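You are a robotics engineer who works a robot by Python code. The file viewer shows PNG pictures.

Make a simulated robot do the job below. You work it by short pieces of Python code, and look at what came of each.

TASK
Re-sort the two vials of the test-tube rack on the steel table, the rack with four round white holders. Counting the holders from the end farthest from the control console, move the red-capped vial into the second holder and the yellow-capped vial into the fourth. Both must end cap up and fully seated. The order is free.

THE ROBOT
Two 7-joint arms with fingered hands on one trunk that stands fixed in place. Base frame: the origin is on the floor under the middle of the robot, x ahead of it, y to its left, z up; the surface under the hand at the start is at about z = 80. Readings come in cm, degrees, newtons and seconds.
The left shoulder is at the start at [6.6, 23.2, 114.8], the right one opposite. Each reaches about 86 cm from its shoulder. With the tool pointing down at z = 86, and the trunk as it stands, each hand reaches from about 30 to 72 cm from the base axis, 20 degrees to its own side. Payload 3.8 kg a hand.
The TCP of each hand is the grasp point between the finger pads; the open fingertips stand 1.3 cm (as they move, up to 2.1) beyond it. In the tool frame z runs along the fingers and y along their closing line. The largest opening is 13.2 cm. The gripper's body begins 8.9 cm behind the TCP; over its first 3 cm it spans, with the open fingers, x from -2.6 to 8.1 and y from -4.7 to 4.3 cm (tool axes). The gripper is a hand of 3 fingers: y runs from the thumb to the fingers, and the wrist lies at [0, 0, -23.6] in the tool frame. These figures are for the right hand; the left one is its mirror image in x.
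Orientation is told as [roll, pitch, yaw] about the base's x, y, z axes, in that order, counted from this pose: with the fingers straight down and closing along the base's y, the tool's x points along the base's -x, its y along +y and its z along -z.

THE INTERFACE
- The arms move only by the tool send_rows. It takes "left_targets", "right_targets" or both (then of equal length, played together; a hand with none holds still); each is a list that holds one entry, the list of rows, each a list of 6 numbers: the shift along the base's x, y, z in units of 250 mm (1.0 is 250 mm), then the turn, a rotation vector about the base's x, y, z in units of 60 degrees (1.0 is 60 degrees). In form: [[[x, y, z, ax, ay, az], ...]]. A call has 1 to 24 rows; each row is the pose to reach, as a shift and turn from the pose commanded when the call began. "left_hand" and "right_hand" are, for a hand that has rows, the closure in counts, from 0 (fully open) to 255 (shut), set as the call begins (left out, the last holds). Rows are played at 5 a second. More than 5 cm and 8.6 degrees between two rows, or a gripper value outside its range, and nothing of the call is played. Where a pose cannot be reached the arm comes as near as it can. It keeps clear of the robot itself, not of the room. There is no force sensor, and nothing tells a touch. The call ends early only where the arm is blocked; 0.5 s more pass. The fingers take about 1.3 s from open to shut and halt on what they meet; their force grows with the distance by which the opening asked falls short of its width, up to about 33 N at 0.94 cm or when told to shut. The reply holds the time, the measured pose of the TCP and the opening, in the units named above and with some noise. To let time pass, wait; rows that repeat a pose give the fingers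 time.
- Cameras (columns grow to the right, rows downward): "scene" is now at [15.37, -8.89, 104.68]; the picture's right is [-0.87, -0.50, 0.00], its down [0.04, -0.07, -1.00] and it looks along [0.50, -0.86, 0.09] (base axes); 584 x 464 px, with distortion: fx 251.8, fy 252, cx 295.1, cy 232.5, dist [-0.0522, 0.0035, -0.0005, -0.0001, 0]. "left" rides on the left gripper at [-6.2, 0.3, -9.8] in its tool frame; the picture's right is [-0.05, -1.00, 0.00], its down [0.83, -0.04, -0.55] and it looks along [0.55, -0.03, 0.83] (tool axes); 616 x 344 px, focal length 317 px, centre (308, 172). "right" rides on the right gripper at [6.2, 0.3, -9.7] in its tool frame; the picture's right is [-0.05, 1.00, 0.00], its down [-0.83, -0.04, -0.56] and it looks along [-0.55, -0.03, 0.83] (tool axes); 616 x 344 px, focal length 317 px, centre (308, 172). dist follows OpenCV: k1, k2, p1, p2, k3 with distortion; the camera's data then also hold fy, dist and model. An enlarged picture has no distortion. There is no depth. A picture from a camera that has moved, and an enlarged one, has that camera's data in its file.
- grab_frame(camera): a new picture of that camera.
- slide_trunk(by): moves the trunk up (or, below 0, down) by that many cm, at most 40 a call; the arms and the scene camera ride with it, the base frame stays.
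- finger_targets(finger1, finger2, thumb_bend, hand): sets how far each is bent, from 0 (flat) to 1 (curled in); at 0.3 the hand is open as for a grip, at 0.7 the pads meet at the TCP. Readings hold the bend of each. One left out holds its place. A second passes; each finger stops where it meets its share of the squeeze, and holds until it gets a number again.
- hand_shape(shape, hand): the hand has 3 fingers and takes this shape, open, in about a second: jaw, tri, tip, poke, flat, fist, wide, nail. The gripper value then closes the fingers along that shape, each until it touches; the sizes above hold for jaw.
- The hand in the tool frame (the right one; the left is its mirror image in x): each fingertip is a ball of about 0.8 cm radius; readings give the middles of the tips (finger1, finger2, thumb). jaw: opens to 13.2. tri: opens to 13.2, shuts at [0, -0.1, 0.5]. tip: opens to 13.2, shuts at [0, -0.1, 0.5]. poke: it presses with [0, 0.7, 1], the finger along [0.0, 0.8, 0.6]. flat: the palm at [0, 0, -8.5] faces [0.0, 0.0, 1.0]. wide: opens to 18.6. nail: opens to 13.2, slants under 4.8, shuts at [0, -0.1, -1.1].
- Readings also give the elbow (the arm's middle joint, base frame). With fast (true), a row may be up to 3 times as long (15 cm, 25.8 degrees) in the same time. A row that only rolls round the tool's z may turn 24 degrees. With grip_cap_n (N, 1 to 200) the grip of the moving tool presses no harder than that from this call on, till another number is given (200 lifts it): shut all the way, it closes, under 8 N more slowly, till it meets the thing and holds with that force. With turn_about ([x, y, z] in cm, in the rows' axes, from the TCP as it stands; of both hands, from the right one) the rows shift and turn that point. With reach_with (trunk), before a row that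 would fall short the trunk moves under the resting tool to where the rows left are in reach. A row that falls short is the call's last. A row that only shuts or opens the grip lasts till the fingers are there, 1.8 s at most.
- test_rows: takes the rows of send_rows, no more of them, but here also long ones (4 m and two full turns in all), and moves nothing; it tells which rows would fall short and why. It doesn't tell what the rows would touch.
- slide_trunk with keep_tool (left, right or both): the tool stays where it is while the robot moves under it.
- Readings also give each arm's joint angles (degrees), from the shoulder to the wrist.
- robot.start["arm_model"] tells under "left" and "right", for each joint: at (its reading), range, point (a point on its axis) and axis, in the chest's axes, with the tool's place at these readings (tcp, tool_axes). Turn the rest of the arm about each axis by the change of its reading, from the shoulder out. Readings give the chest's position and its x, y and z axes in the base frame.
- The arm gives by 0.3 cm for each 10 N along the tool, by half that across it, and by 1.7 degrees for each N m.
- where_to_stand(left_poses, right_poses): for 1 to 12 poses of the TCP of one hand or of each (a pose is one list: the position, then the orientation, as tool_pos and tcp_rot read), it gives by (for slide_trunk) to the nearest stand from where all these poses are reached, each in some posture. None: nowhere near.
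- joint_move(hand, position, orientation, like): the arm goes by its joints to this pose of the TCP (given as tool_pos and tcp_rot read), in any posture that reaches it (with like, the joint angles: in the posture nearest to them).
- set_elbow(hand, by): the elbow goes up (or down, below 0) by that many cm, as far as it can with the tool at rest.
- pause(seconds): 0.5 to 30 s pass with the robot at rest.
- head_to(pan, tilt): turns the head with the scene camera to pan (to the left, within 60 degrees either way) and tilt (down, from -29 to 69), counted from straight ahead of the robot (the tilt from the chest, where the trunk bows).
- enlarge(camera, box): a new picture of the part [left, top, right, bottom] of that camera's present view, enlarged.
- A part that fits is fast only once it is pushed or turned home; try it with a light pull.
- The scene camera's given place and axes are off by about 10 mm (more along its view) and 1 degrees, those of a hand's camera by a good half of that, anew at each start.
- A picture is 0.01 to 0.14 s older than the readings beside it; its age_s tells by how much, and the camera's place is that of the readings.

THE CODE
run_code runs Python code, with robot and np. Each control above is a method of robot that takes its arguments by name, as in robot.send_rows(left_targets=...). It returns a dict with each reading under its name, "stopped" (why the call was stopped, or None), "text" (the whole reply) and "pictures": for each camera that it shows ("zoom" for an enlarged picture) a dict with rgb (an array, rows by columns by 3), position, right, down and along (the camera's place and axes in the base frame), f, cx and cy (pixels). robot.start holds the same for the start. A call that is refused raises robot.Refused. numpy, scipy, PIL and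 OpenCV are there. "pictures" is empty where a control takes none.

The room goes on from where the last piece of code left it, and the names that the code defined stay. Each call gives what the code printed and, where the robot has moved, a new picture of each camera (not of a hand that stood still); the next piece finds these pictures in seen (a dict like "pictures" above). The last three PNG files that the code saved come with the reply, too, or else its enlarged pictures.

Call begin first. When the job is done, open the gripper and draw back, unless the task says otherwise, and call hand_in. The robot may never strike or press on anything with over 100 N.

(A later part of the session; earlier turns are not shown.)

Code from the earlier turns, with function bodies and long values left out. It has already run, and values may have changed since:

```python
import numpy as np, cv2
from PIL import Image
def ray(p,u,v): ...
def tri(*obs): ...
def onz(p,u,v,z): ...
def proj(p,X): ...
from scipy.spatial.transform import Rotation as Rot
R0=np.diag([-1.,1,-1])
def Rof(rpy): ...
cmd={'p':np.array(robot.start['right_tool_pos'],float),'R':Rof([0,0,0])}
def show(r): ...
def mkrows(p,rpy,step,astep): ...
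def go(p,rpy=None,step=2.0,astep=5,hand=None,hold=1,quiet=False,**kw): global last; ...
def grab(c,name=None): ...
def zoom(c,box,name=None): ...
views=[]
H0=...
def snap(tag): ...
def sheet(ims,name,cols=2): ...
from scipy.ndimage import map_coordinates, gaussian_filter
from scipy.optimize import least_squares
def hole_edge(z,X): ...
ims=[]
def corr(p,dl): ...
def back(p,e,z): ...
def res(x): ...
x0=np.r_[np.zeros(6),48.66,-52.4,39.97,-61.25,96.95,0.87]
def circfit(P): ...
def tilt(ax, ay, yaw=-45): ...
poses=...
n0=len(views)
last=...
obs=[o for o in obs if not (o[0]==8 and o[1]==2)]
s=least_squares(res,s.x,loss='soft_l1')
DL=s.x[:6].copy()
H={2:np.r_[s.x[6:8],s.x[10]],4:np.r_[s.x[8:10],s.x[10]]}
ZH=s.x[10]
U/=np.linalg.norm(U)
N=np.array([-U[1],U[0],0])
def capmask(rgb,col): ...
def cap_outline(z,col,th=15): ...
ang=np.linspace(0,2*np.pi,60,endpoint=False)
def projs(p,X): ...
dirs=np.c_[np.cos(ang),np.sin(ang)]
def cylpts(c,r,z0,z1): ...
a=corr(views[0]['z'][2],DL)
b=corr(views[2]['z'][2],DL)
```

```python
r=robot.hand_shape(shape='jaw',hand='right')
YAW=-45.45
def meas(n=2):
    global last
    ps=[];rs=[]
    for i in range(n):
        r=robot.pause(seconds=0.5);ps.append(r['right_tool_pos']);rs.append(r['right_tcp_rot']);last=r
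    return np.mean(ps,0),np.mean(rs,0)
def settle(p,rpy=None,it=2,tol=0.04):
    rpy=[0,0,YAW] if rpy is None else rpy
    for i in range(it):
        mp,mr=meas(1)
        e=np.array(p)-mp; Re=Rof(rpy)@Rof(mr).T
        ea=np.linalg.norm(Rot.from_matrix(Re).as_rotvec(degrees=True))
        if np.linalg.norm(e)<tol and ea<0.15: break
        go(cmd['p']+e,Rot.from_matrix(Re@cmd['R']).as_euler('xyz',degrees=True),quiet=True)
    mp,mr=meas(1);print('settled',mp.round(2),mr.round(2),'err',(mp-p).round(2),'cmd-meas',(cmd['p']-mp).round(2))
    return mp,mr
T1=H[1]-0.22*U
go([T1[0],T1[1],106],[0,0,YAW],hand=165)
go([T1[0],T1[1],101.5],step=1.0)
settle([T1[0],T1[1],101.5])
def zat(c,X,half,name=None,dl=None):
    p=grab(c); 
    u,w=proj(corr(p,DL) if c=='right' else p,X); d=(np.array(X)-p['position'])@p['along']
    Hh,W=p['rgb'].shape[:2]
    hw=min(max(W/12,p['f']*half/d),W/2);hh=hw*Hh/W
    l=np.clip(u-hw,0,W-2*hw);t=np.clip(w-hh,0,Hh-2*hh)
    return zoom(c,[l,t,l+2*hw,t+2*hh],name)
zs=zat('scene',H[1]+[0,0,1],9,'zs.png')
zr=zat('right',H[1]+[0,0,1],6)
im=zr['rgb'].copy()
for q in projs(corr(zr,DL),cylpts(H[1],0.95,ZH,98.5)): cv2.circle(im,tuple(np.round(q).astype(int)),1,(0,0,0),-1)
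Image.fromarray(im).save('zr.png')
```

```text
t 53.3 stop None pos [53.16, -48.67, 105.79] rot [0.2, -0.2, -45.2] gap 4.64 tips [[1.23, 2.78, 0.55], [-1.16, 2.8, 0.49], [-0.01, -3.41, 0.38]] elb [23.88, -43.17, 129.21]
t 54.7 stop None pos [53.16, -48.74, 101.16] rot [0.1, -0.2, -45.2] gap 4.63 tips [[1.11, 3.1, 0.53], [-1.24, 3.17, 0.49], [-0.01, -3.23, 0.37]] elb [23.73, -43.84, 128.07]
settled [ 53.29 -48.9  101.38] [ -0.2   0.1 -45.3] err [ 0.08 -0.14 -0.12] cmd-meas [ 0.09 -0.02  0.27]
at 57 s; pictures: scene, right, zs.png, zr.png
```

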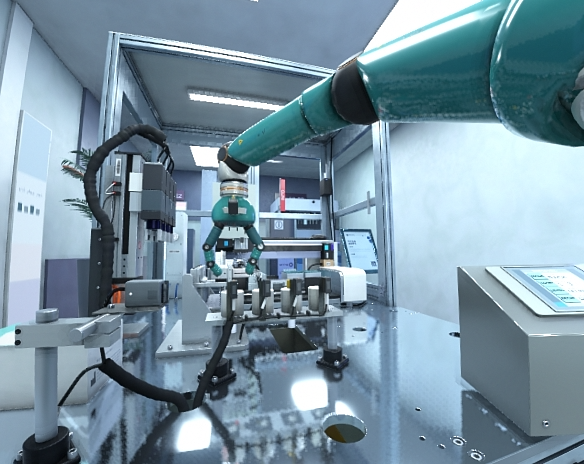

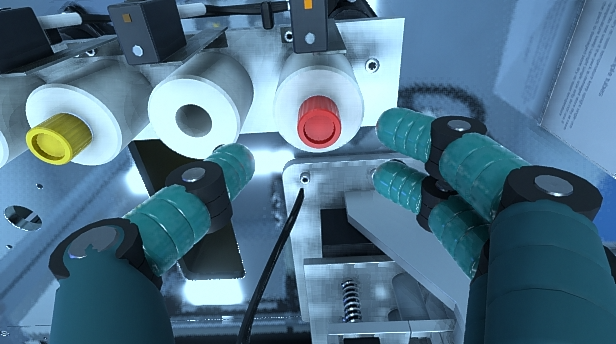

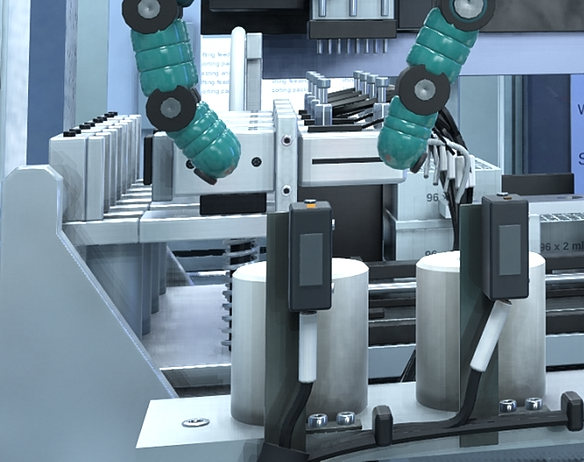

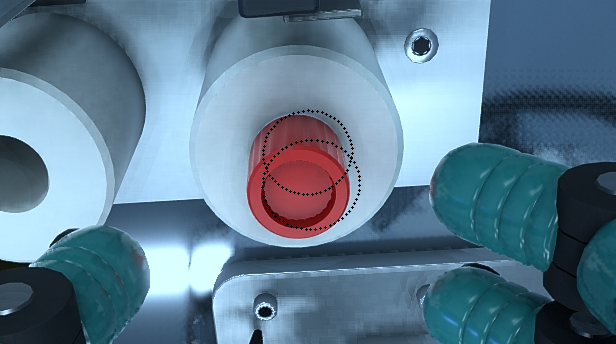

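```python
def toolR(r): return Rof(r['right_tcp_rot'])@R0
def tipsw(r,tips=None):
    t=np.array(r['right_fingertips']) if tips is None else tips
    return np.array(r['right_tool_pos'])+t@toolR(r).T
rs_=[robot.pause(seconds=0.5) for i in range(4)]
for r in rs_: show(r)
tp=np.mean([r['right_fingertips'] for r in rs_],0);r=rs_[-1];last=r
def drawball(im,p,X,rad,col=(255,255,0)):
    d=X-p['position'];d/=np.linalg.norm(d);a=np.cross(d,[1,0,0]);a/=np.linalg.norm(a);b=np.cross(d,a)
    for q in projs(p,X+rad*(np.outer(np.cos(ang),a)+np.outer(np.sin(ang),b))): cv2.circle(im,tuple(np.round(q).astype(int)),1,col,-1)
z=zoom('right',[150,60,450,228]);im=z['rgb'].copy();pc=corr(z,DL)
for X in tipsw(r,tp): drawball(im,pc,X,0.8)
for k in (1,2):
    for q in projs(pc,cylpts(H[k],0.916,ZH,ZH)): cv2.circle(im,tuple(np.round(q).astype(int)),1,(255,0,255),-1)
Image.fromarray(cv2.resize(im,None,fx=2,fy=2,interpolation=cv2.INTER_CUBIC)).save('zr.png')
z2_=zat('right',H[2],3.5)
e=hole_edge(z2_,H[2]);print('hole2 now',np.round(circfit(back(corr(z2_,DL),e,ZH)),3),H[2])
Rt=toolR(r);print('cam in tool',(z['position']-np.array(r['right_tool_pos']))@Rt,'corr',(pc['position']-np.array(r['right_tool_pos']))@Rt)
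print(r['text'])
```

```text
t 58.0 stop None pos [53.28, -48.9, 101.39] rot [-0.2, 0.1, -45.3] gap 4.63 tips [[1.11, 3.1, 0.53], [-1.24, 3.17, 0.49], [-0.01, -3.23, 0.37]] elb [24.11, -43.72, 127.63]
t 58.5 stop None pos [53.28, -48.9, 101.39] rot [-0.2, 0.1, -45.3] gap 4.63 tips [[1.11, 3.1, 0.53], [-1.24, 3.17, 0.49], [-0.01, -3.23, 0.37]] elb [24.11, -43.72, 127.63]
t 59.0 stop None pos [53.28, -48.9, 101.39] rot [-0.2, 0.1, -45.3] gap 4.63 tips [[1.11, 3.1, 0.53], [-1.24, 3.17, 0.49], [-0.01, -3.23, 0.37]] elb [24.11, -43.72, 127.63]
t 59.5 stop None pos [53.28, -48.9, 101.39] rot [-0.2, 0.1, -45.3] gap 4.63 tips [[1.11, 3.1, 0.53], [-1.24, 3.17, 0.49], [-0.01, -3.23, 0.37]] elb [24.11, -43.72, 127.63]
hole2 now [ 48.741 -53.253   0.917] [ 48.88291904 -53.01551496  96.8536482 ]
cam in tool [ 6.22678766  0.23065079 -9.69001112] corr [  6.28876121  -0.14545293 -10.33879071]
time: 59.5
left_tool_pos: [30.04, -4.89, 119.86]
left_tcp_rot: [-0.1, 0.0, 0.0]
left_finger_gap: 13.18
left_shape: jaw
left_bend: [0.3, 0.3, 0.3]
left_fingertips: [[-1.17, 7.46, 0.52], [1.21, 7.39, 0.53], [-0.03, -7.52, 0.31]]
left_joint angles: [138.3, 33.4, -54.1, 94.3, -56.2, 110.2, 14.0]
left_elbow: [34.23, 22.43, 131.62]
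right_tool_pos: [53.28, -48.9, 101.39]
right_tcp_rot: [-0.2, 0.1, -45.3]
right_finger_gap: 4.63
right_shape: jaw
right_bend: [0.56, 0.56, 0.56]
right_fingertips: [[1.11, 3.1, 0.53], [-1.24, 3.17, 0.49], [-0.01, -3.23, 0.37]]
right_joint angles: [-36.7, 143.1, 34.7, 57.7, -42.8, 80.6, 129.4]
right_elbow: [24.11, -43.72, 127.63]
trunk travel left (down, up): [-42.5, 5.7]
chest position: [2.46, 0.03, 112.46]
chest axes: [[0.9368, 0.0, -0.3498], [0.0, 1.0, 0.0], [0.3498, 0.0, 0.9368]]
head pan, tilt: [-60.2, -4.9]
at 60 s; pictures: scene, zr.png
```

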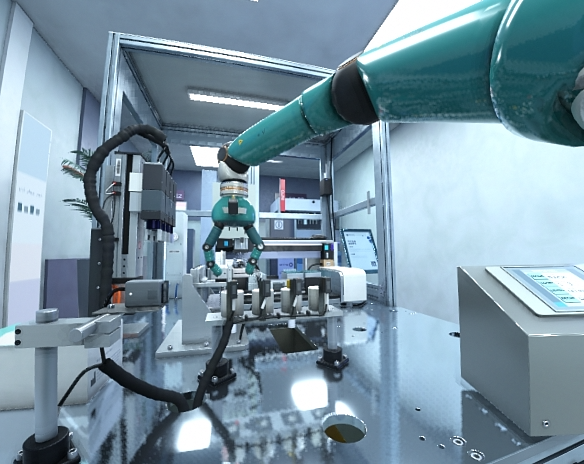

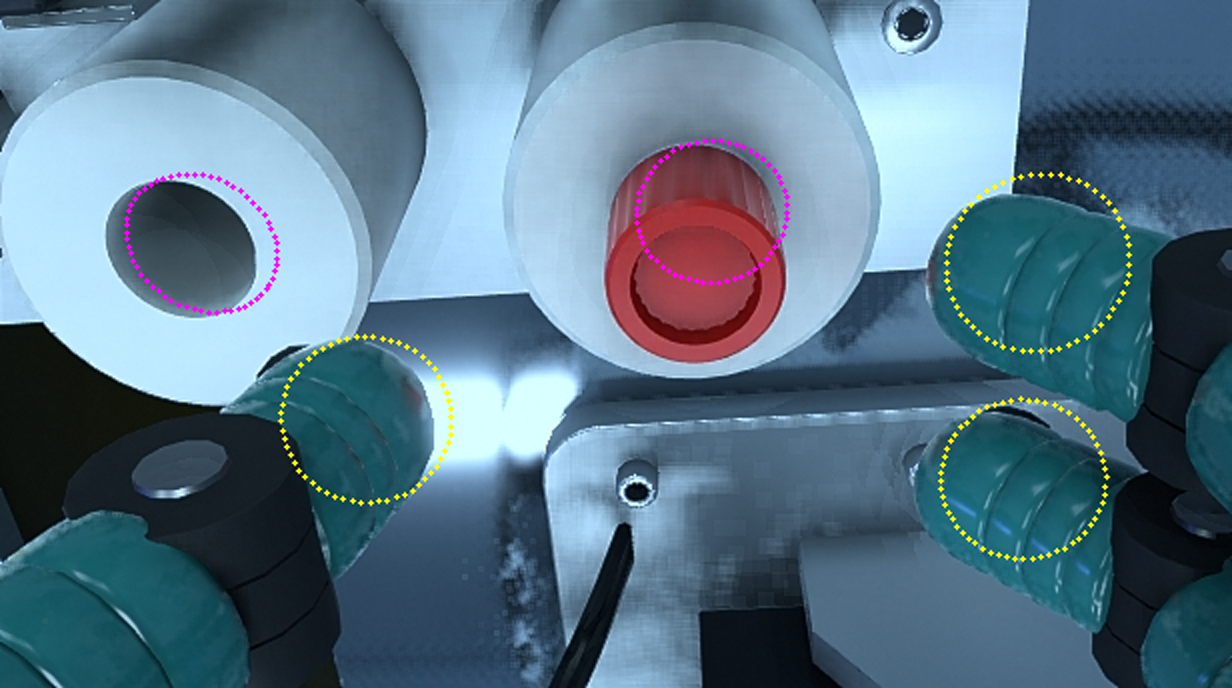

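```python
go(cmd['p']+[-0.03,0.08,-1.7],step=0.6,hand=185)
r=robot.pause(seconds=0.5);show(r)
go(cmd['p']+[0,0,-0.9],step=0.3)
r=robot.pause(seconds=0.5);show(r);last=r
def look(k,box=[170,70,470,238]):
    z=zoom('right',box);im=z['rgb'].copy();pc=corr(z,DL)
    for X in tipsw(last): drawball(im,pc,X,0.8)
    for kk in (1,2,3,4):
        for q in projs(pc,cylpts(H[kk],0.916,ZH,ZH)): cv2.circle(im,tuple(np.round(q).astype(int)),1,(255,0,255),-1)
    Image.fromarray(cv2.resize(im,None,fx=2,fy=2,interpolation=cv2.INTER_CUBIC)).save('zr.png')
    zs=zat('scene',H[k]+[0,0,1],6)
    Image.fromarray(cv2.resize(zs['rgb'],None,fx=1.5,fy=1.5,interpolation=cv2.INTER_CUBIC)).save('zs.png')
    return z,zs
z,zs=look(1)
```

```text
t 60.6 stop None pos [53.29, -48.75, 99.82] rot [-0.2, 0.1, -45.3] gap 3.58 tips [[1.19, 2.61, 0.47], [-1.2, 2.46, 0.45], [-0.03, -2.76, 0.44]] elb [24.0, -43.75, 127.45]
t 61.1 stop None pos [53.29, -48.74, 99.83] rot [-0.2, 0.1, -45.3] gap 3.67 tips [[1.16, 2.57, 0.47], [-1.08, 2.56, 0.54], [-0.03, -2.76, 0.44]] elb [24.0, -43.75, 127.45]
t 62.2 stop None pos [53.32, -48.79, 98.79] rot [-0.2, 0.1, -45.3] gap 3.67 tips [[1.16, 2.57, 0.47], [-1.08, 2.56, 0.54], [-0.03, -2.76, 0.44]] elb [24.38, -44.11, 127.08]
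t 62.7 stop None pos [53.32, -48.79, 98.8] rot [-0.2, 0.1, -45.3] gap 3.67 tips [[1.16, 2.57, 0.47], [-1.08, 2.56, 0.54], [-0.03, -2.76, 0.44]] elb [24.32, -43.98, 127.3]
at 63 s; pictures: scene, right, zr.png, zs.png
```

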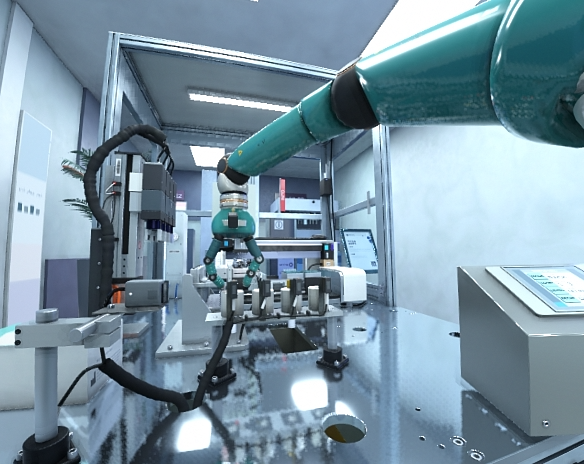

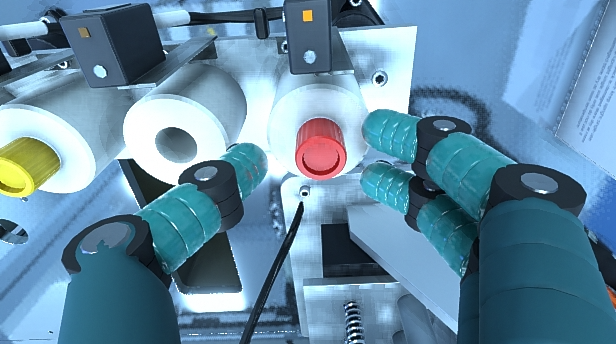

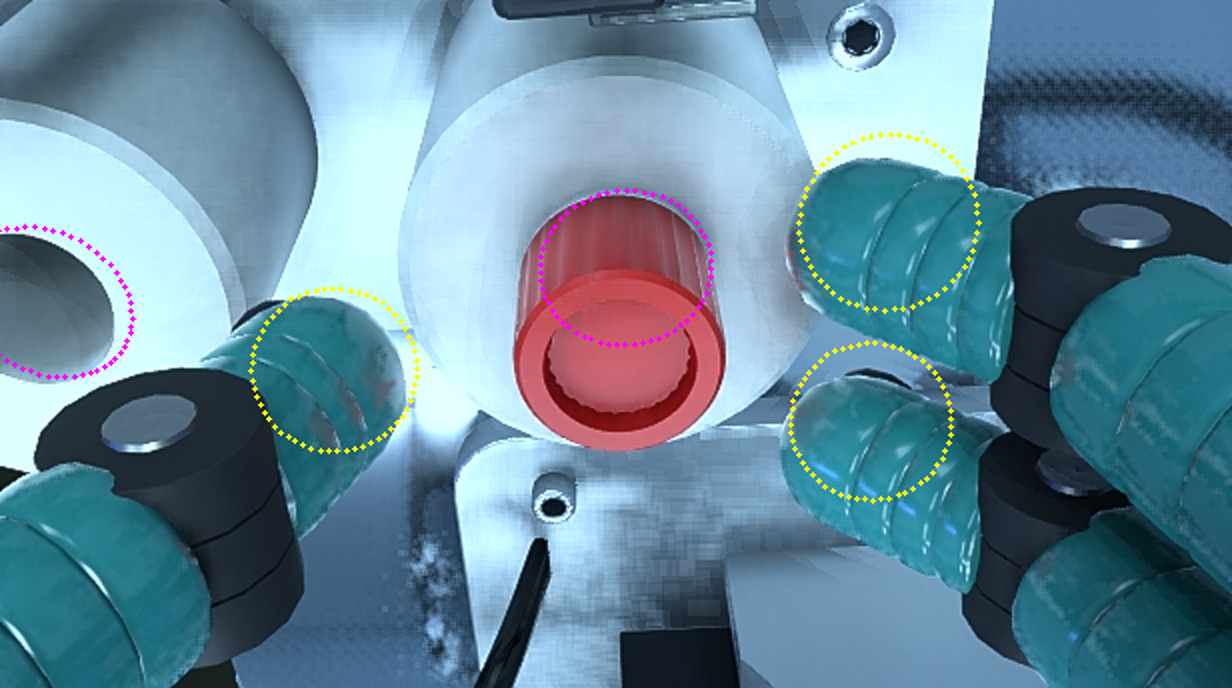

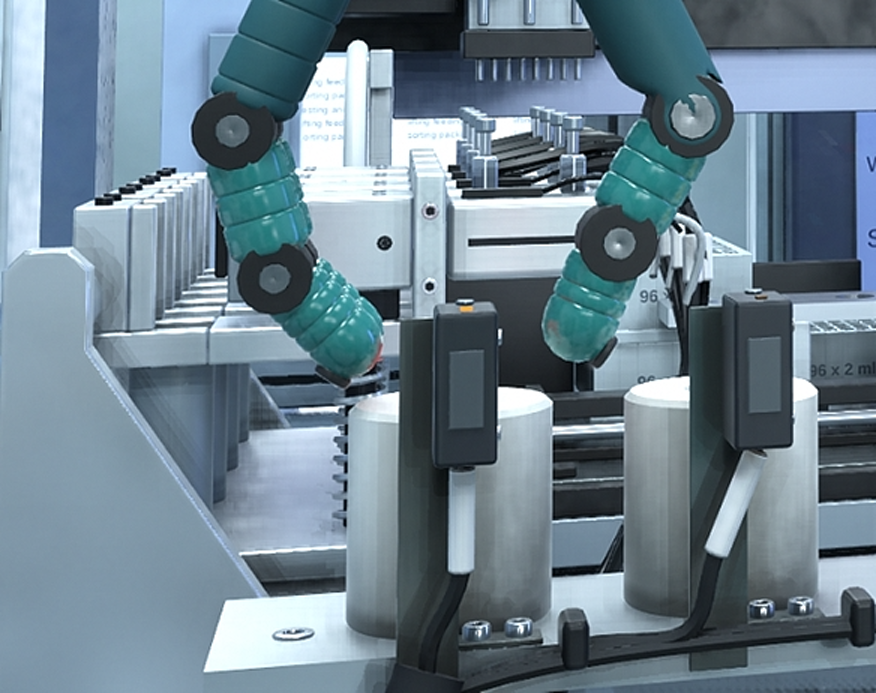

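```python
go(cmd['p']+0.12*N+[0,0,-0.3],step=0.15)
r=robot.pause(seconds=0.5);show(r);last=r
zpre,_=look(1)
go(cmd['p'],hand=205,grip_cap_n=7)
r=go(cmd['p'],hand=255,grip_cap_n=7,hold=6)
r=robot.pause(seconds=1.0);show(r);last=r
r=go(cmd['p'],hand=255,grip_cap_n=12,hold=3)
r=robot.pause(seconds=0.5);show(r);last=r
print(r['text'])
zg1,zs=look(1)
```

```text
t 63.6 stop None pos [53.19, -48.69, 98.79] rot [-0.2, 0.1, -45.3] gap 3.67 tips [[1.16, 2.57, 0.47], [-1.08, 2.56, 0.54], [-0.03, -2.76, 0.44]] elb [24.14, -44.12, 127.13]
t 64.1 stop None pos [53.2, -48.72, 98.79] rot [-0.2, 0.1, -45.3] gap 3.67 tips [[1.16, 2.57, 0.47], [-1.08, 2.56, 0.54], [-0.03, -2.76, 0.44]] elb [24.14, -44.12, 127.13]
t 65.4 stop None pos [53.2, -48.72, 98.79] rot [-0.2, 0.1, -45.3] gap 2.64 tips [[1.28, 2.08, 0.44], [-1.18, 2.17, 0.45], [0.0, -2.08, 0.36]] elb [24.14, -44.12, 127.13]
t 67.4 stop None pos [53.2, -48.72, 98.78] rot [-0.2, 0.1, -45.3] gap 1.07 tips [[1.26, 1.4, 0.49], [-1.19, 1.32, 0.51], [0.01, -1.43, 0.41]] elb [24.14, -44.12, 127.13]
t 68.4 stop None pos [53.2, -48.72, 98.78] rot [-0.2, 0.1, -45.3] gap 1.07 tips [[1.26, 1.4, 0.49], [-1.19, 1.32, 0.51], [0.01, -1.43, 0.41]] elb [24.14, -44.12, 127.13]
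t 69.3 stop None pos [53.2, -48.72, 98.79] rot [-0.2, 0.1, -45.3] gap 0.97 tips [[1.26, 1.4, 0.49], [-1.19, 1.32, 0.51], [0.05, -1.27, 0.34]] elb [24.14, -44.12, 127.13]
t 69.8 stop None pos [53.2, -48.72, 98.79] rot [-0.2, 0.1, -45.3] gap 0.97 tips [[1.26, 1.4, 0.49], [-1.19, 1.32, 0.51], [0.05, -1.27, 0.34]] elb [24.14, -44.12, 127.13]
time: 69.8
left_tool_pos: [30.04, -4.89, 119.86]
left_tcp_rot: [-0.1, 0.0, 0.0]
left_finger_gap: 13.18
left_shape: jaw
left_bend: [0.3, 0.3, 0.3]
left_fingertips: [[-1.17, 7.46, 0.52], [1.21, 7.39, 0.53], [-0.03, -7.52, 0.31]]
left_joint angles: [138.3, 33.4, -54.1, 94.3, -56.2, 110.2, 14.0]
left_elbow: [34.23, 22.43, 131.62]
right_tool_pos: [53.2, -48.72, 98.79]
right_tcp_rot: [-0.2, 0.1, -45.3]
right_finger_gap: 0.97
right_shape: jaw
right_bend: [0.66, 0.67, 0.67]
right_fingertips: [[1.26, 1.4, 0.49], [-1.19, 1.32, 0.51], [0.05, -1.27, 0.34]]
right_joint angles: [-38.6, 142.8, 34.1, 60.5, -42.6, 76.4, 130.1]
right_elbow: [24.14, -44.12, 127.13]
trunk travel left (down, up): [-42.5, 5.7]
chest position: [2.46, 0.03, 112.46]
chest axes: [[0.9368, 0.0, -0.3498], [0.0, 1.0, 0.0], [0.3498, 0.0, 0.9368]]
head pan, tilt: [-60.2, -4.9]
at 70 s; pictures: scene, right, zr.png, zs.png
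```

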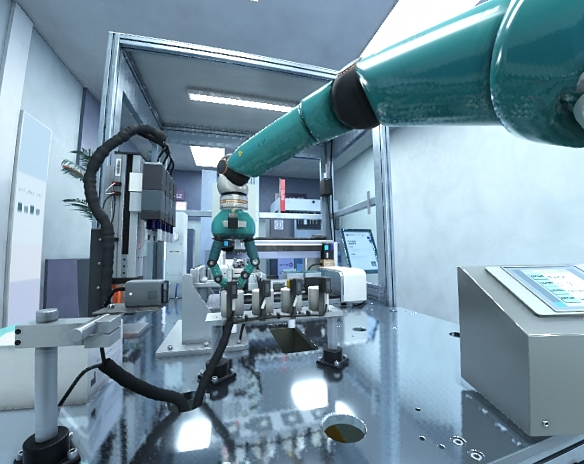

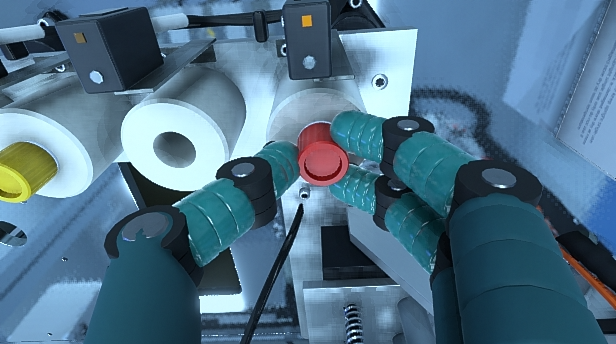

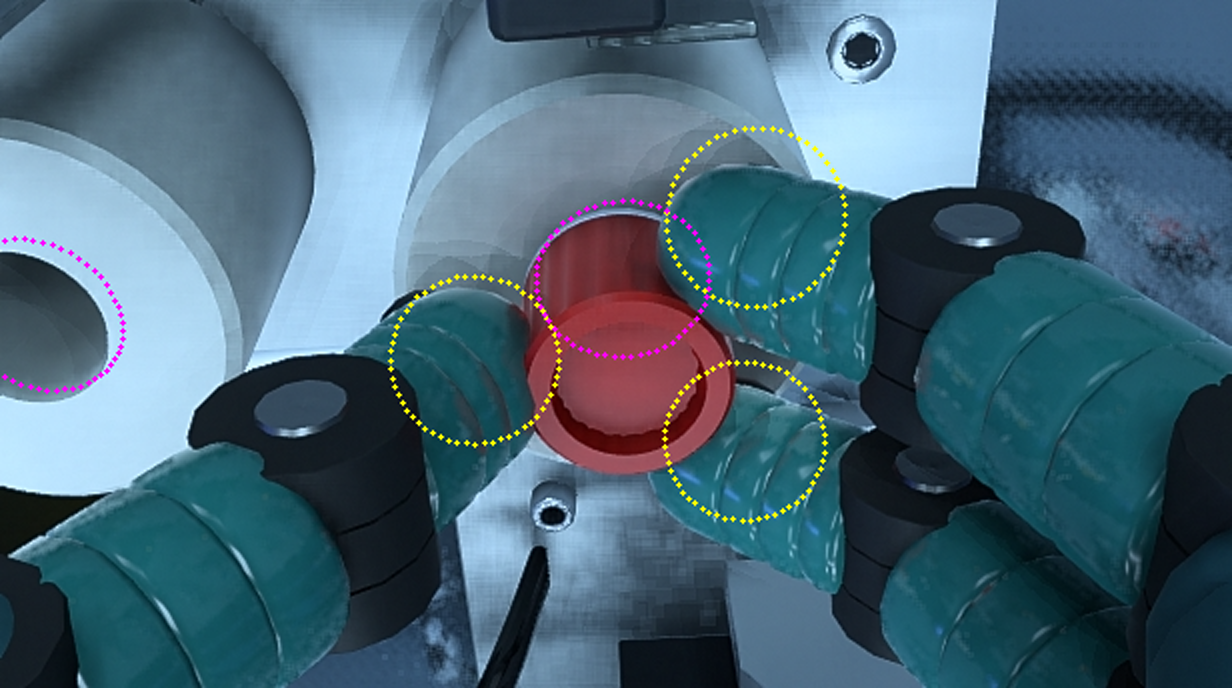

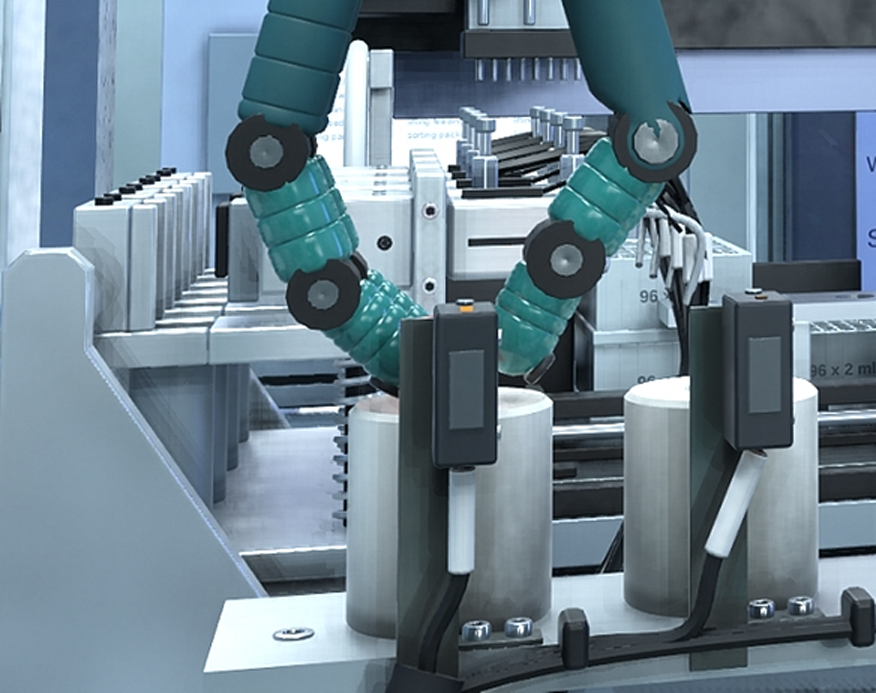

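```python
Pg=cmd['p'].copy();Rg=cmd['R'].copy();print(Pg,Rot.from_matrix(Rg).as_euler('xyz',degrees=True))
go(Pg+[0,0,3],step=0.3)
r=robot.pause(seconds=0.5);show(r);last=r
z,zs=look(1)
```

```text
[ 53.26893503 -48.75297084  98.75      ] [ -0.10104528   0.0989509  -45.35052572]
t 72.1 stop None pos [53.3, -48.67, 101.69] rot [-0.1, 0.1, -45.3] gap 0.96 tips [[1.26, 1.4, 0.49], [-1.2, 1.18, 0.54], [0.05, -1.27, 0.34]] elb [23.92, -43.57, 128.25]
t 72.6 stop None pos [53.29, -48.66, 101.67] rot [-0.2, 0.1, -45.3] gap 0.96 tips [[1.26, 1.4, 0.49], [-1.2, 1.18, 0.54], [0.05, -1.27, 0.34]] elb [23.92, -43.57, 128.25]
at 73 s; pictures: scene, right, zr.png, zs.png
```

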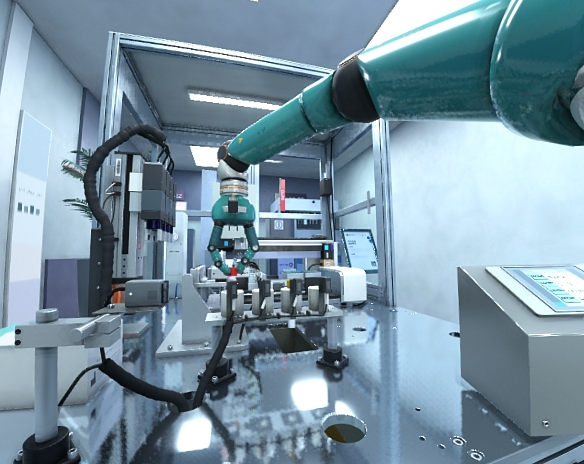

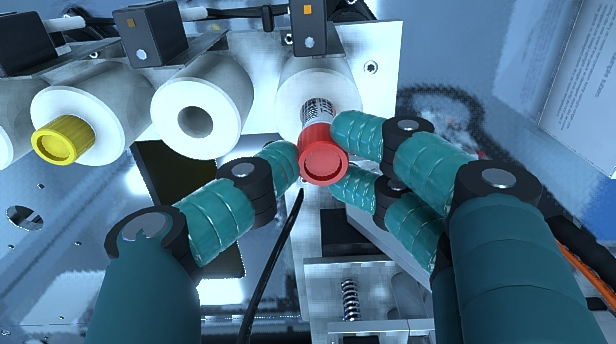

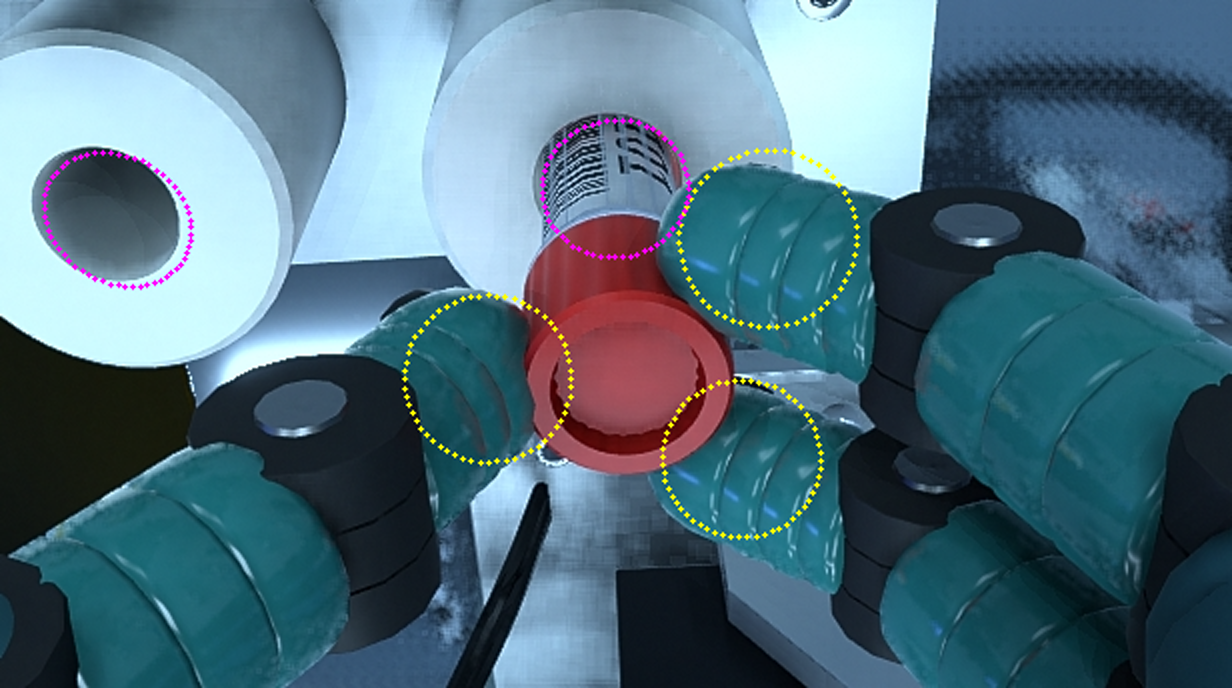

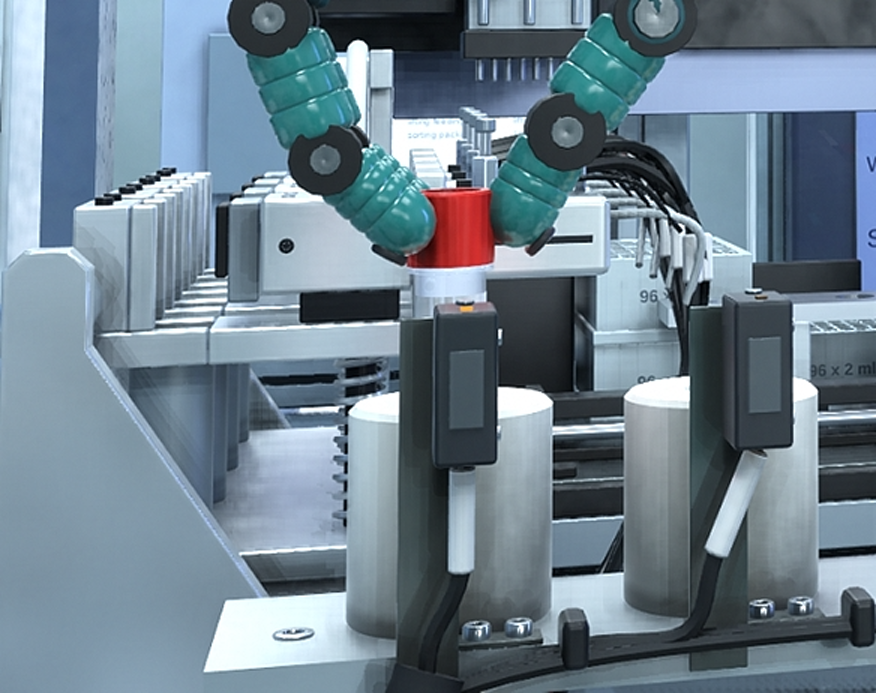

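```python
liftviews={}
for h in (6,8.5):
    go(Pg+[0,0,h],step=0.35)
    r=robot.pause(seconds=0.5);last=r
    liftviews[h]=zoom('right',[220,30,420,142])
go(Pg+[0,0,12.5],step=0.4)
r=robot.pause(seconds=0.5);show(r);last=r
liftviews[12.5]=zoom('right',[220,30,420,142])
sheet([v['rgb'] for v in liftviews.values()],'s.png')
zs=zat('scene',H[1]+[0,0,7],13)
Image.fromarray(cv2.resize(zs['rgb'],None,fx=1.5,fy=1.5,interpolation=cv2.INTER_CUBIC)).save('zs.png')
```

```text
t 74.7 stop None pos [53.14, -48.59, 104.59] rot [-0.2, 0.1, -45.3] gap 0.96 tips [[1.26, 1.4, 0.49], [-1.2, 1.18, 0.54], [0.05, -1.27, 0.34]] elb [23.64, -43.33, 129.18]
t 77.1 stop None pos [53.27, -48.59, 107.33] rot [-0.2, 0.1, -45.3] gap 0.93 tips [[1.26, 1.4, 0.49], [-1.2, 1.18, 0.54], [0.05, -1.27, 0.34]] elb [23.78, -42.49, 129.49]
t 80.0 stop None pos [53.21, -48.79, 111.06] rot [-0.2, 0.1, -45.3] gap 0.93 tips [[1.26, 1.4, 0.49], [-1.2, 1.18, 0.54], [0.05, -1.27, 0.34]] elb [24.88, -41.49, 130.11]
t 80.5 stop None pos [53.22, -48.79, 111.08] rot [-0.2, 0.1, -45.3] gap 0.93 tips [[1.26, 1.4, 0.49], [-1.2, 1.18, 0.54], [0.05, -1.27, 0.34]] elb [24.88, -41.49, 130.11]
at 81 s; pictures: scene, right, s.png, zs.png
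```

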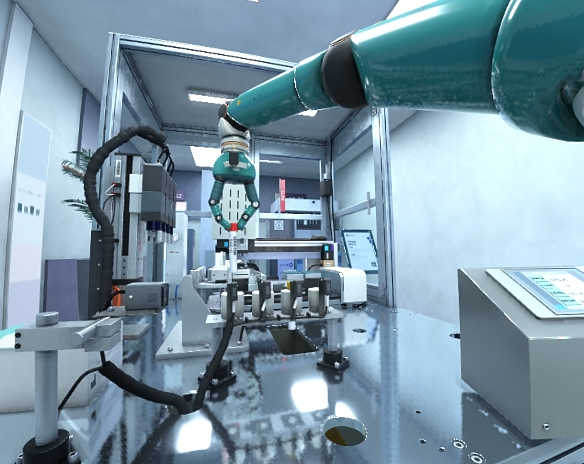

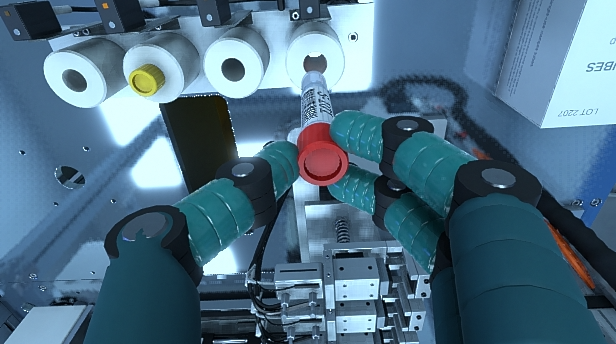

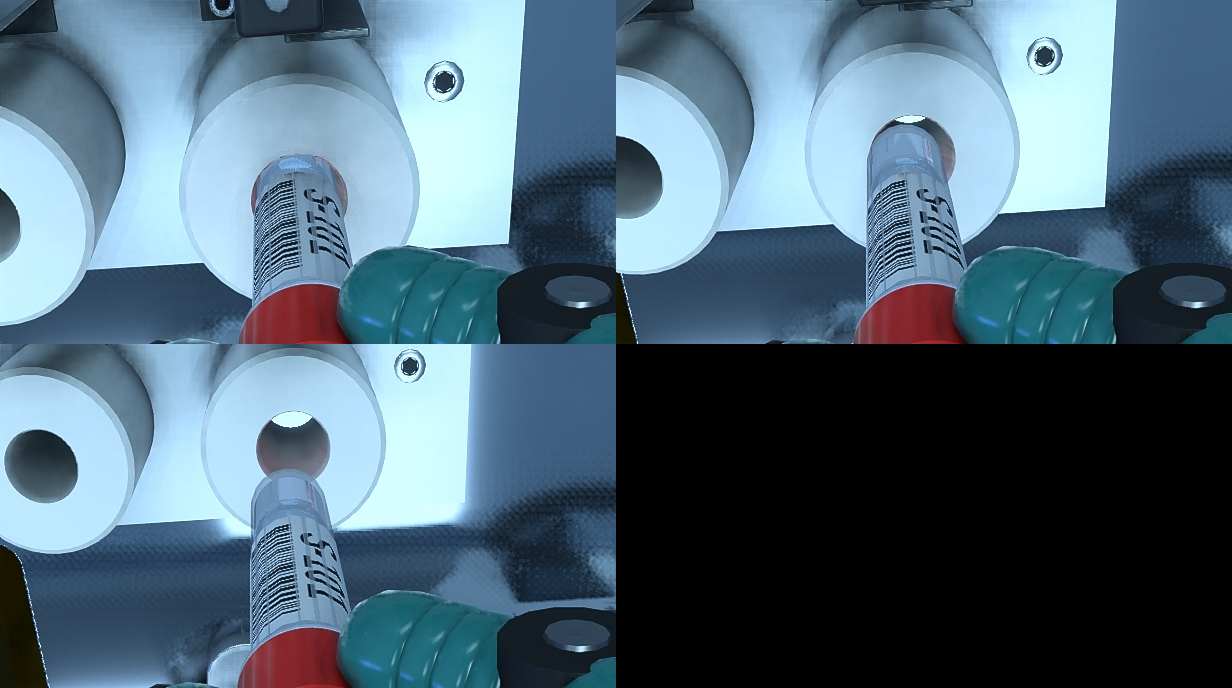

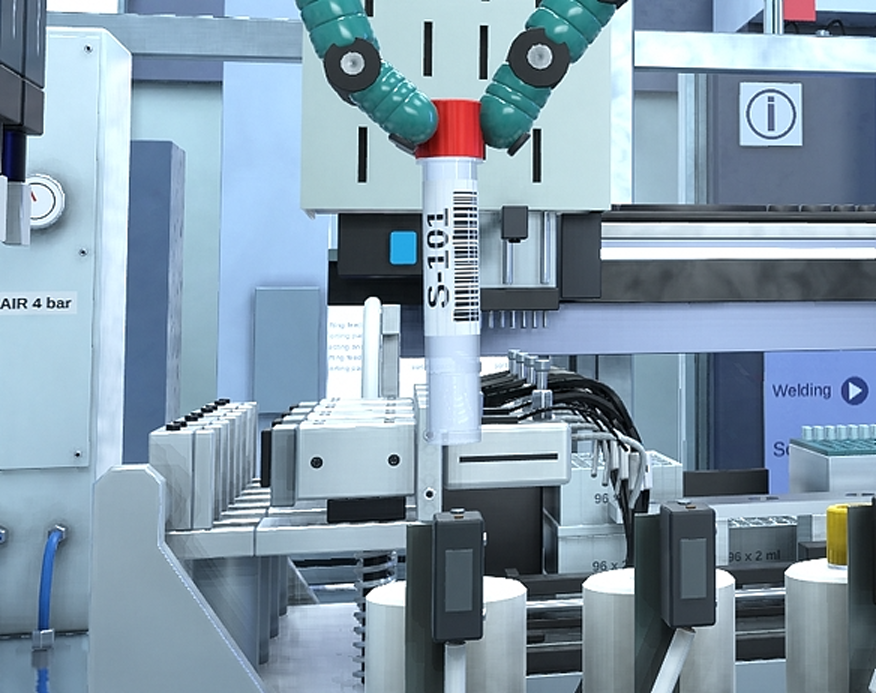

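```python
go(cmd['p']+(H[2]-H[1]),step=0.7)
go(cmd['p']+[0,0,-2.2],step=0.5)
r=robot.pause(seconds=1.0);show(r);last=r
def up(z,name,s=2,grid=True):
    im=cv2.resize(z['rgb'],None,fx=s,fy=s,interpolation=cv2.INTER_CUBIC)
    Image.fromarray(im).save(name)
za=zoom('right',[262,45,368,104]);up(za,'za.png')
zb=zoom('right',[200,50,450,190]);up(zb,'zb.png')
zs=zat('scene',H[2]+[0,0,4],11);up(zs,'zs.png')
```

```text
t 82.8 stop None pos [48.75, -53.0, 111.05] rot [-0.2, 0.1, -45.3] gap 0.94 tips [[1.26, 1.4, 0.49], [-1.2, 1.18, 0.54], [0.05, -1.27, 0.34]] elb [20.17, -45.74, 130.25]
t 84.2 stop None pos [48.57, -52.99, 108.91] rot [-0.3, 0.1, -45.3] gap 1.01 tips [[1.26, 1.4, 0.49], [-1.2, 1.18, 0.54], [0.05, -1.27, 0.34]] elb [19.69, -46.38, 129.61]
t 85.2 stop None pos [48.58, -53.0, 108.92] rot [-0.2, 0.1, -45.3] gap 1.01 tips [[1.26, 1.4, 0.49], [-1.2, 1.18, 0.54], [0.05, -1.27, 0.34]] elb [19.69, -46.38, 129.61]
at 85 s; pictures: scene, right, za.png, zb.png, zs.png
```

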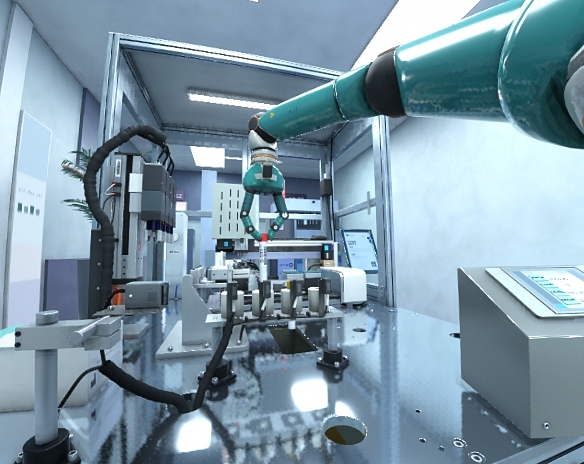

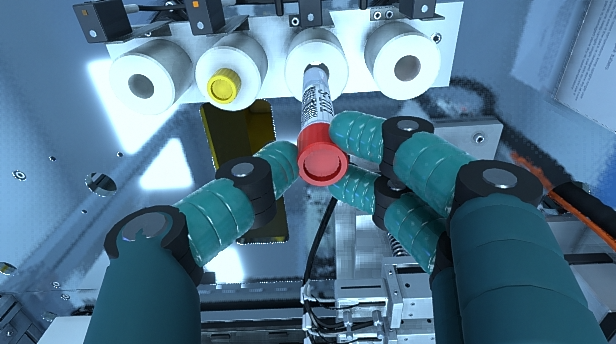

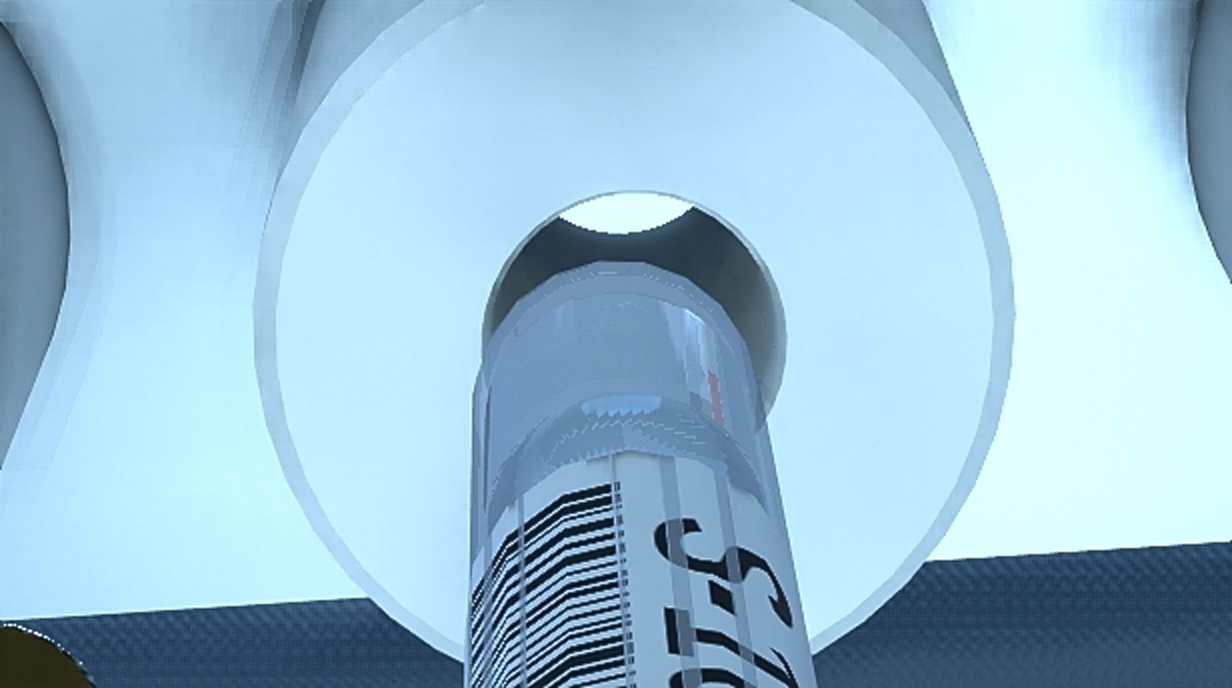

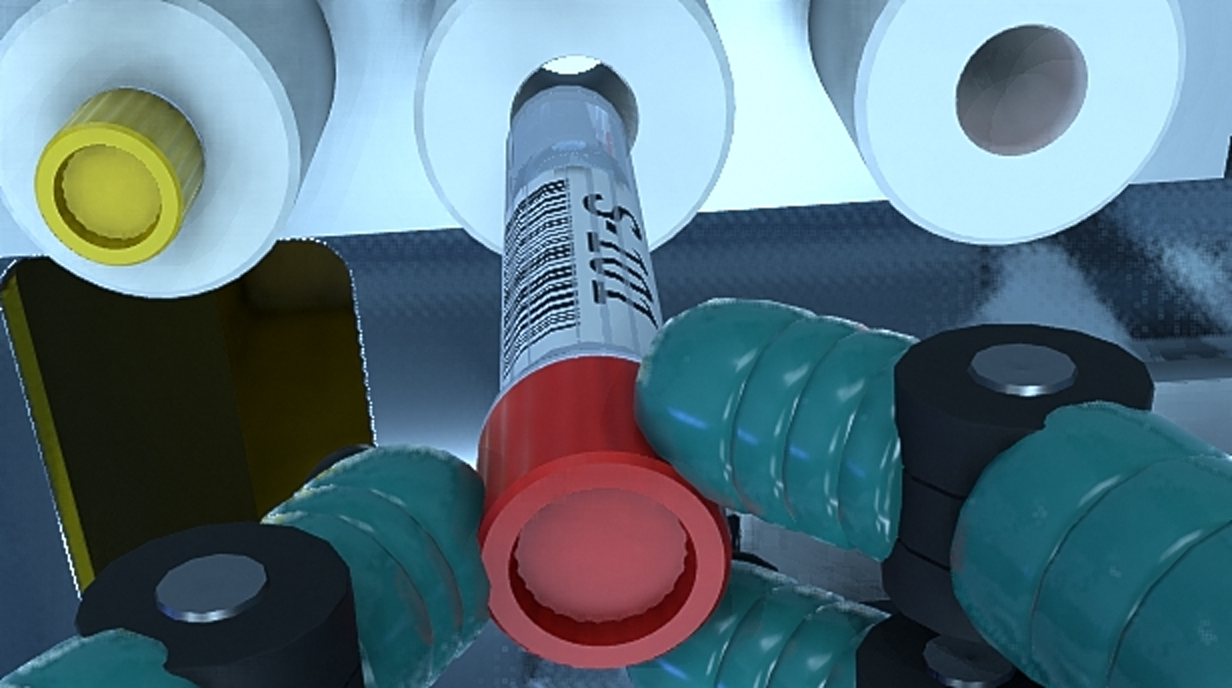

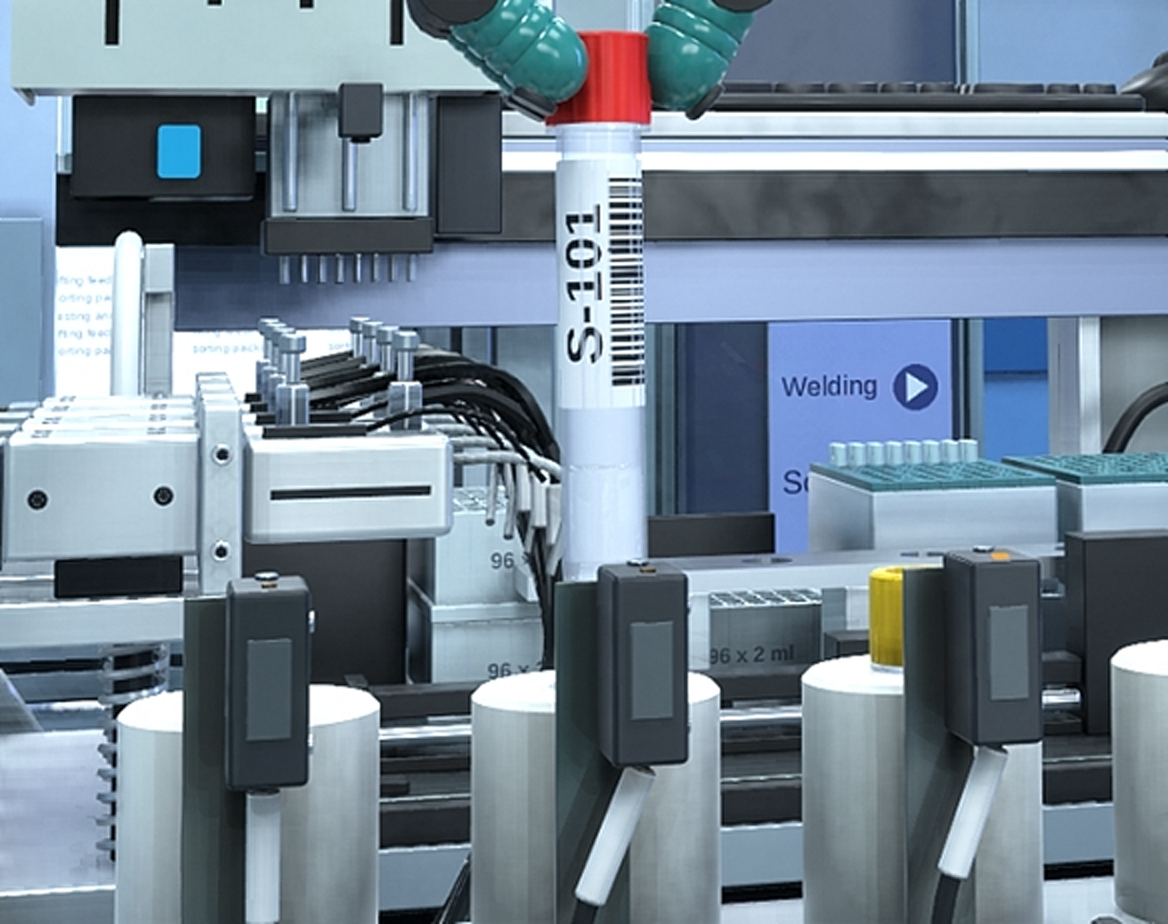

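```python
def dbl(pts): return (np.array(pts,float)+0.5)/2-0.5
def UN(d): return np.array([d@U,d@N]).round(3)
pa=corr(za,DL);pb=corr(zb,DL)
hole=circfit(back(pa,dbl([(482,335),(787,340),(634,190),(557,215),(700,207),(500,272),(765,265),(770,410)]),ZH));print('hole',np.round(hole,3))
for zf in (98.8,98.95,99.1):
    foot=circfit(back(pa,dbl([(618,261),(590,263),(645,263),(553,274),(681,280),(520,300),(715,303),(490,340),(745,345)]),zf));print('foot',zf,np.round(foot,3),UN(np.r_[foot[:2],0]-np.r_[hole[:2],0]))
for zc in (108.7,108.85,109.0):
    cap=circfit(back(pb,dbl([(481,550),(730,560),(600,451),(606,669),(515,480),(690,480),(520,640),(690,640)]),zc));print('cap',zc,np.round(cap,3),UN(np.r_[cap[:2],0]-np.r_[hole[:2],0]))
ps=zs
for nm,uv in (('cap',(598,100)),('tube low',(607,550)),('holder',(596,700)),('holder low',(594,920))):
    o,d=ray(ps,*dbl(uv)); t=((H[2]-o)@N)/(d@N);X=o+t*d;print(nm,X.round(2),UN(X-H[2]))
```

```text
hole [ 48.854 -53.077   0.923]
foot 98.8 [ 48.573 -52.995   0.78 ] [-0.142  0.255]
foot 98.95 [ 48.541 -52.963   0.774] [-0.143  0.3  ]
foot 99.1 [ 48.51  -52.932   0.769] [-0.143  0.345]
cap 108.7 [ 48.922 -53.229   1.016] [-0.058 -0.156]
cap 108.85 [ 48.855 -53.165   1.001] [-0.06  -0.064]
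cap 109.0 [ 48.789 -53.1     0.987] [-0.063  0.029]
cap [ 48.84 -53.06 107.77] [-0.06  0.  ]
tube low [ 48.65 -53.24  99.19] [-0.326  0.   ]
holder [ 48.78 -53.12  96.38] [-0.147  0.   ]
holder low [ 48.77 -53.12  92.31] [-0.154  0.   ]
at 85 s; pictures: none, as the robot has not moved
```

```python
def eul(R): return Rot.from_matrix(R).as_euler('xyz',degrees=True)
P2=cmd['p'].copy();R2=cmd['R'].copy()
go(P2+[0,0,2.5],step=0.6)
robot.pause(seconds=0.5)
s0=zat('scene',H[2]+[0,0,9.5],7.5)
Rq=Rot.from_rotvec([0,0,80],degrees=True).as_matrix()@R2
rows,_=mkrows(cmd['p'],eul(Rq),1,4);print(robot.test_rows(right_targets=[rows])['text'])
go(cmd['p'],eul(Rq),astep=4)
r=robot.pause(seconds=0.5);show(r)
s1=zat('scene',H[2]+[0,0,9.5],7.5)
up(s0,'za.png');up(s1,'zb.png')
go(cmd['p'],eul(R2),astep=4)
```

```text
t 86.6 stop None pos [48.68, -53.14, 111.61] rot [-0.2, 0.1, -45.3] gap 1.01 tips [[1.26, 1.4, 0.49], [-1.2, 1.18, 0.54], [0.05, -1.27, 0.34]] elb [20.31, -45.58, 130.09]
every row is in reach
right fingertips at the last pose, as now bent (base frame): [[46.9, -52.6, 111.0], [49.0, -51.4, 110.9], [49.4, -54.2, 111.1]]
t 91.8 stop None pos [48.67, -53.09, 111.57] rot [-0.1, 0.1, 34.9] gap 1.0 tips [[1.26, 1.4, 0.49], [-1.2, 1.18, 0.54], [0.05, -1.27, 0.34]] elb [20.27, -46.28, 129.63]
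t 92.3 stop None pos [48.65, -53.1, 111.57] rot [-0.1, 0.1, 34.8] gap 1.0 tips [[1.26, 1.4, 0.49], [-1.2, 1.18, 0.54], [0.05, -1.27, 0.34]] elb [20.27, -46.28, 129.63]
t 96.8 stop None pos [48.64, -53.13, 111.56] rot [-0.2, 0.1, -45.3] gap 0.94 tips [[1.26, 1.4, 0.49], [-1.2, 1.18, 0.54], [0.05, -1.27, 0.34]] elb [20.19, -45.58, 130.08]
at 97 s; pictures: scene, right, za.png, zb.png
```

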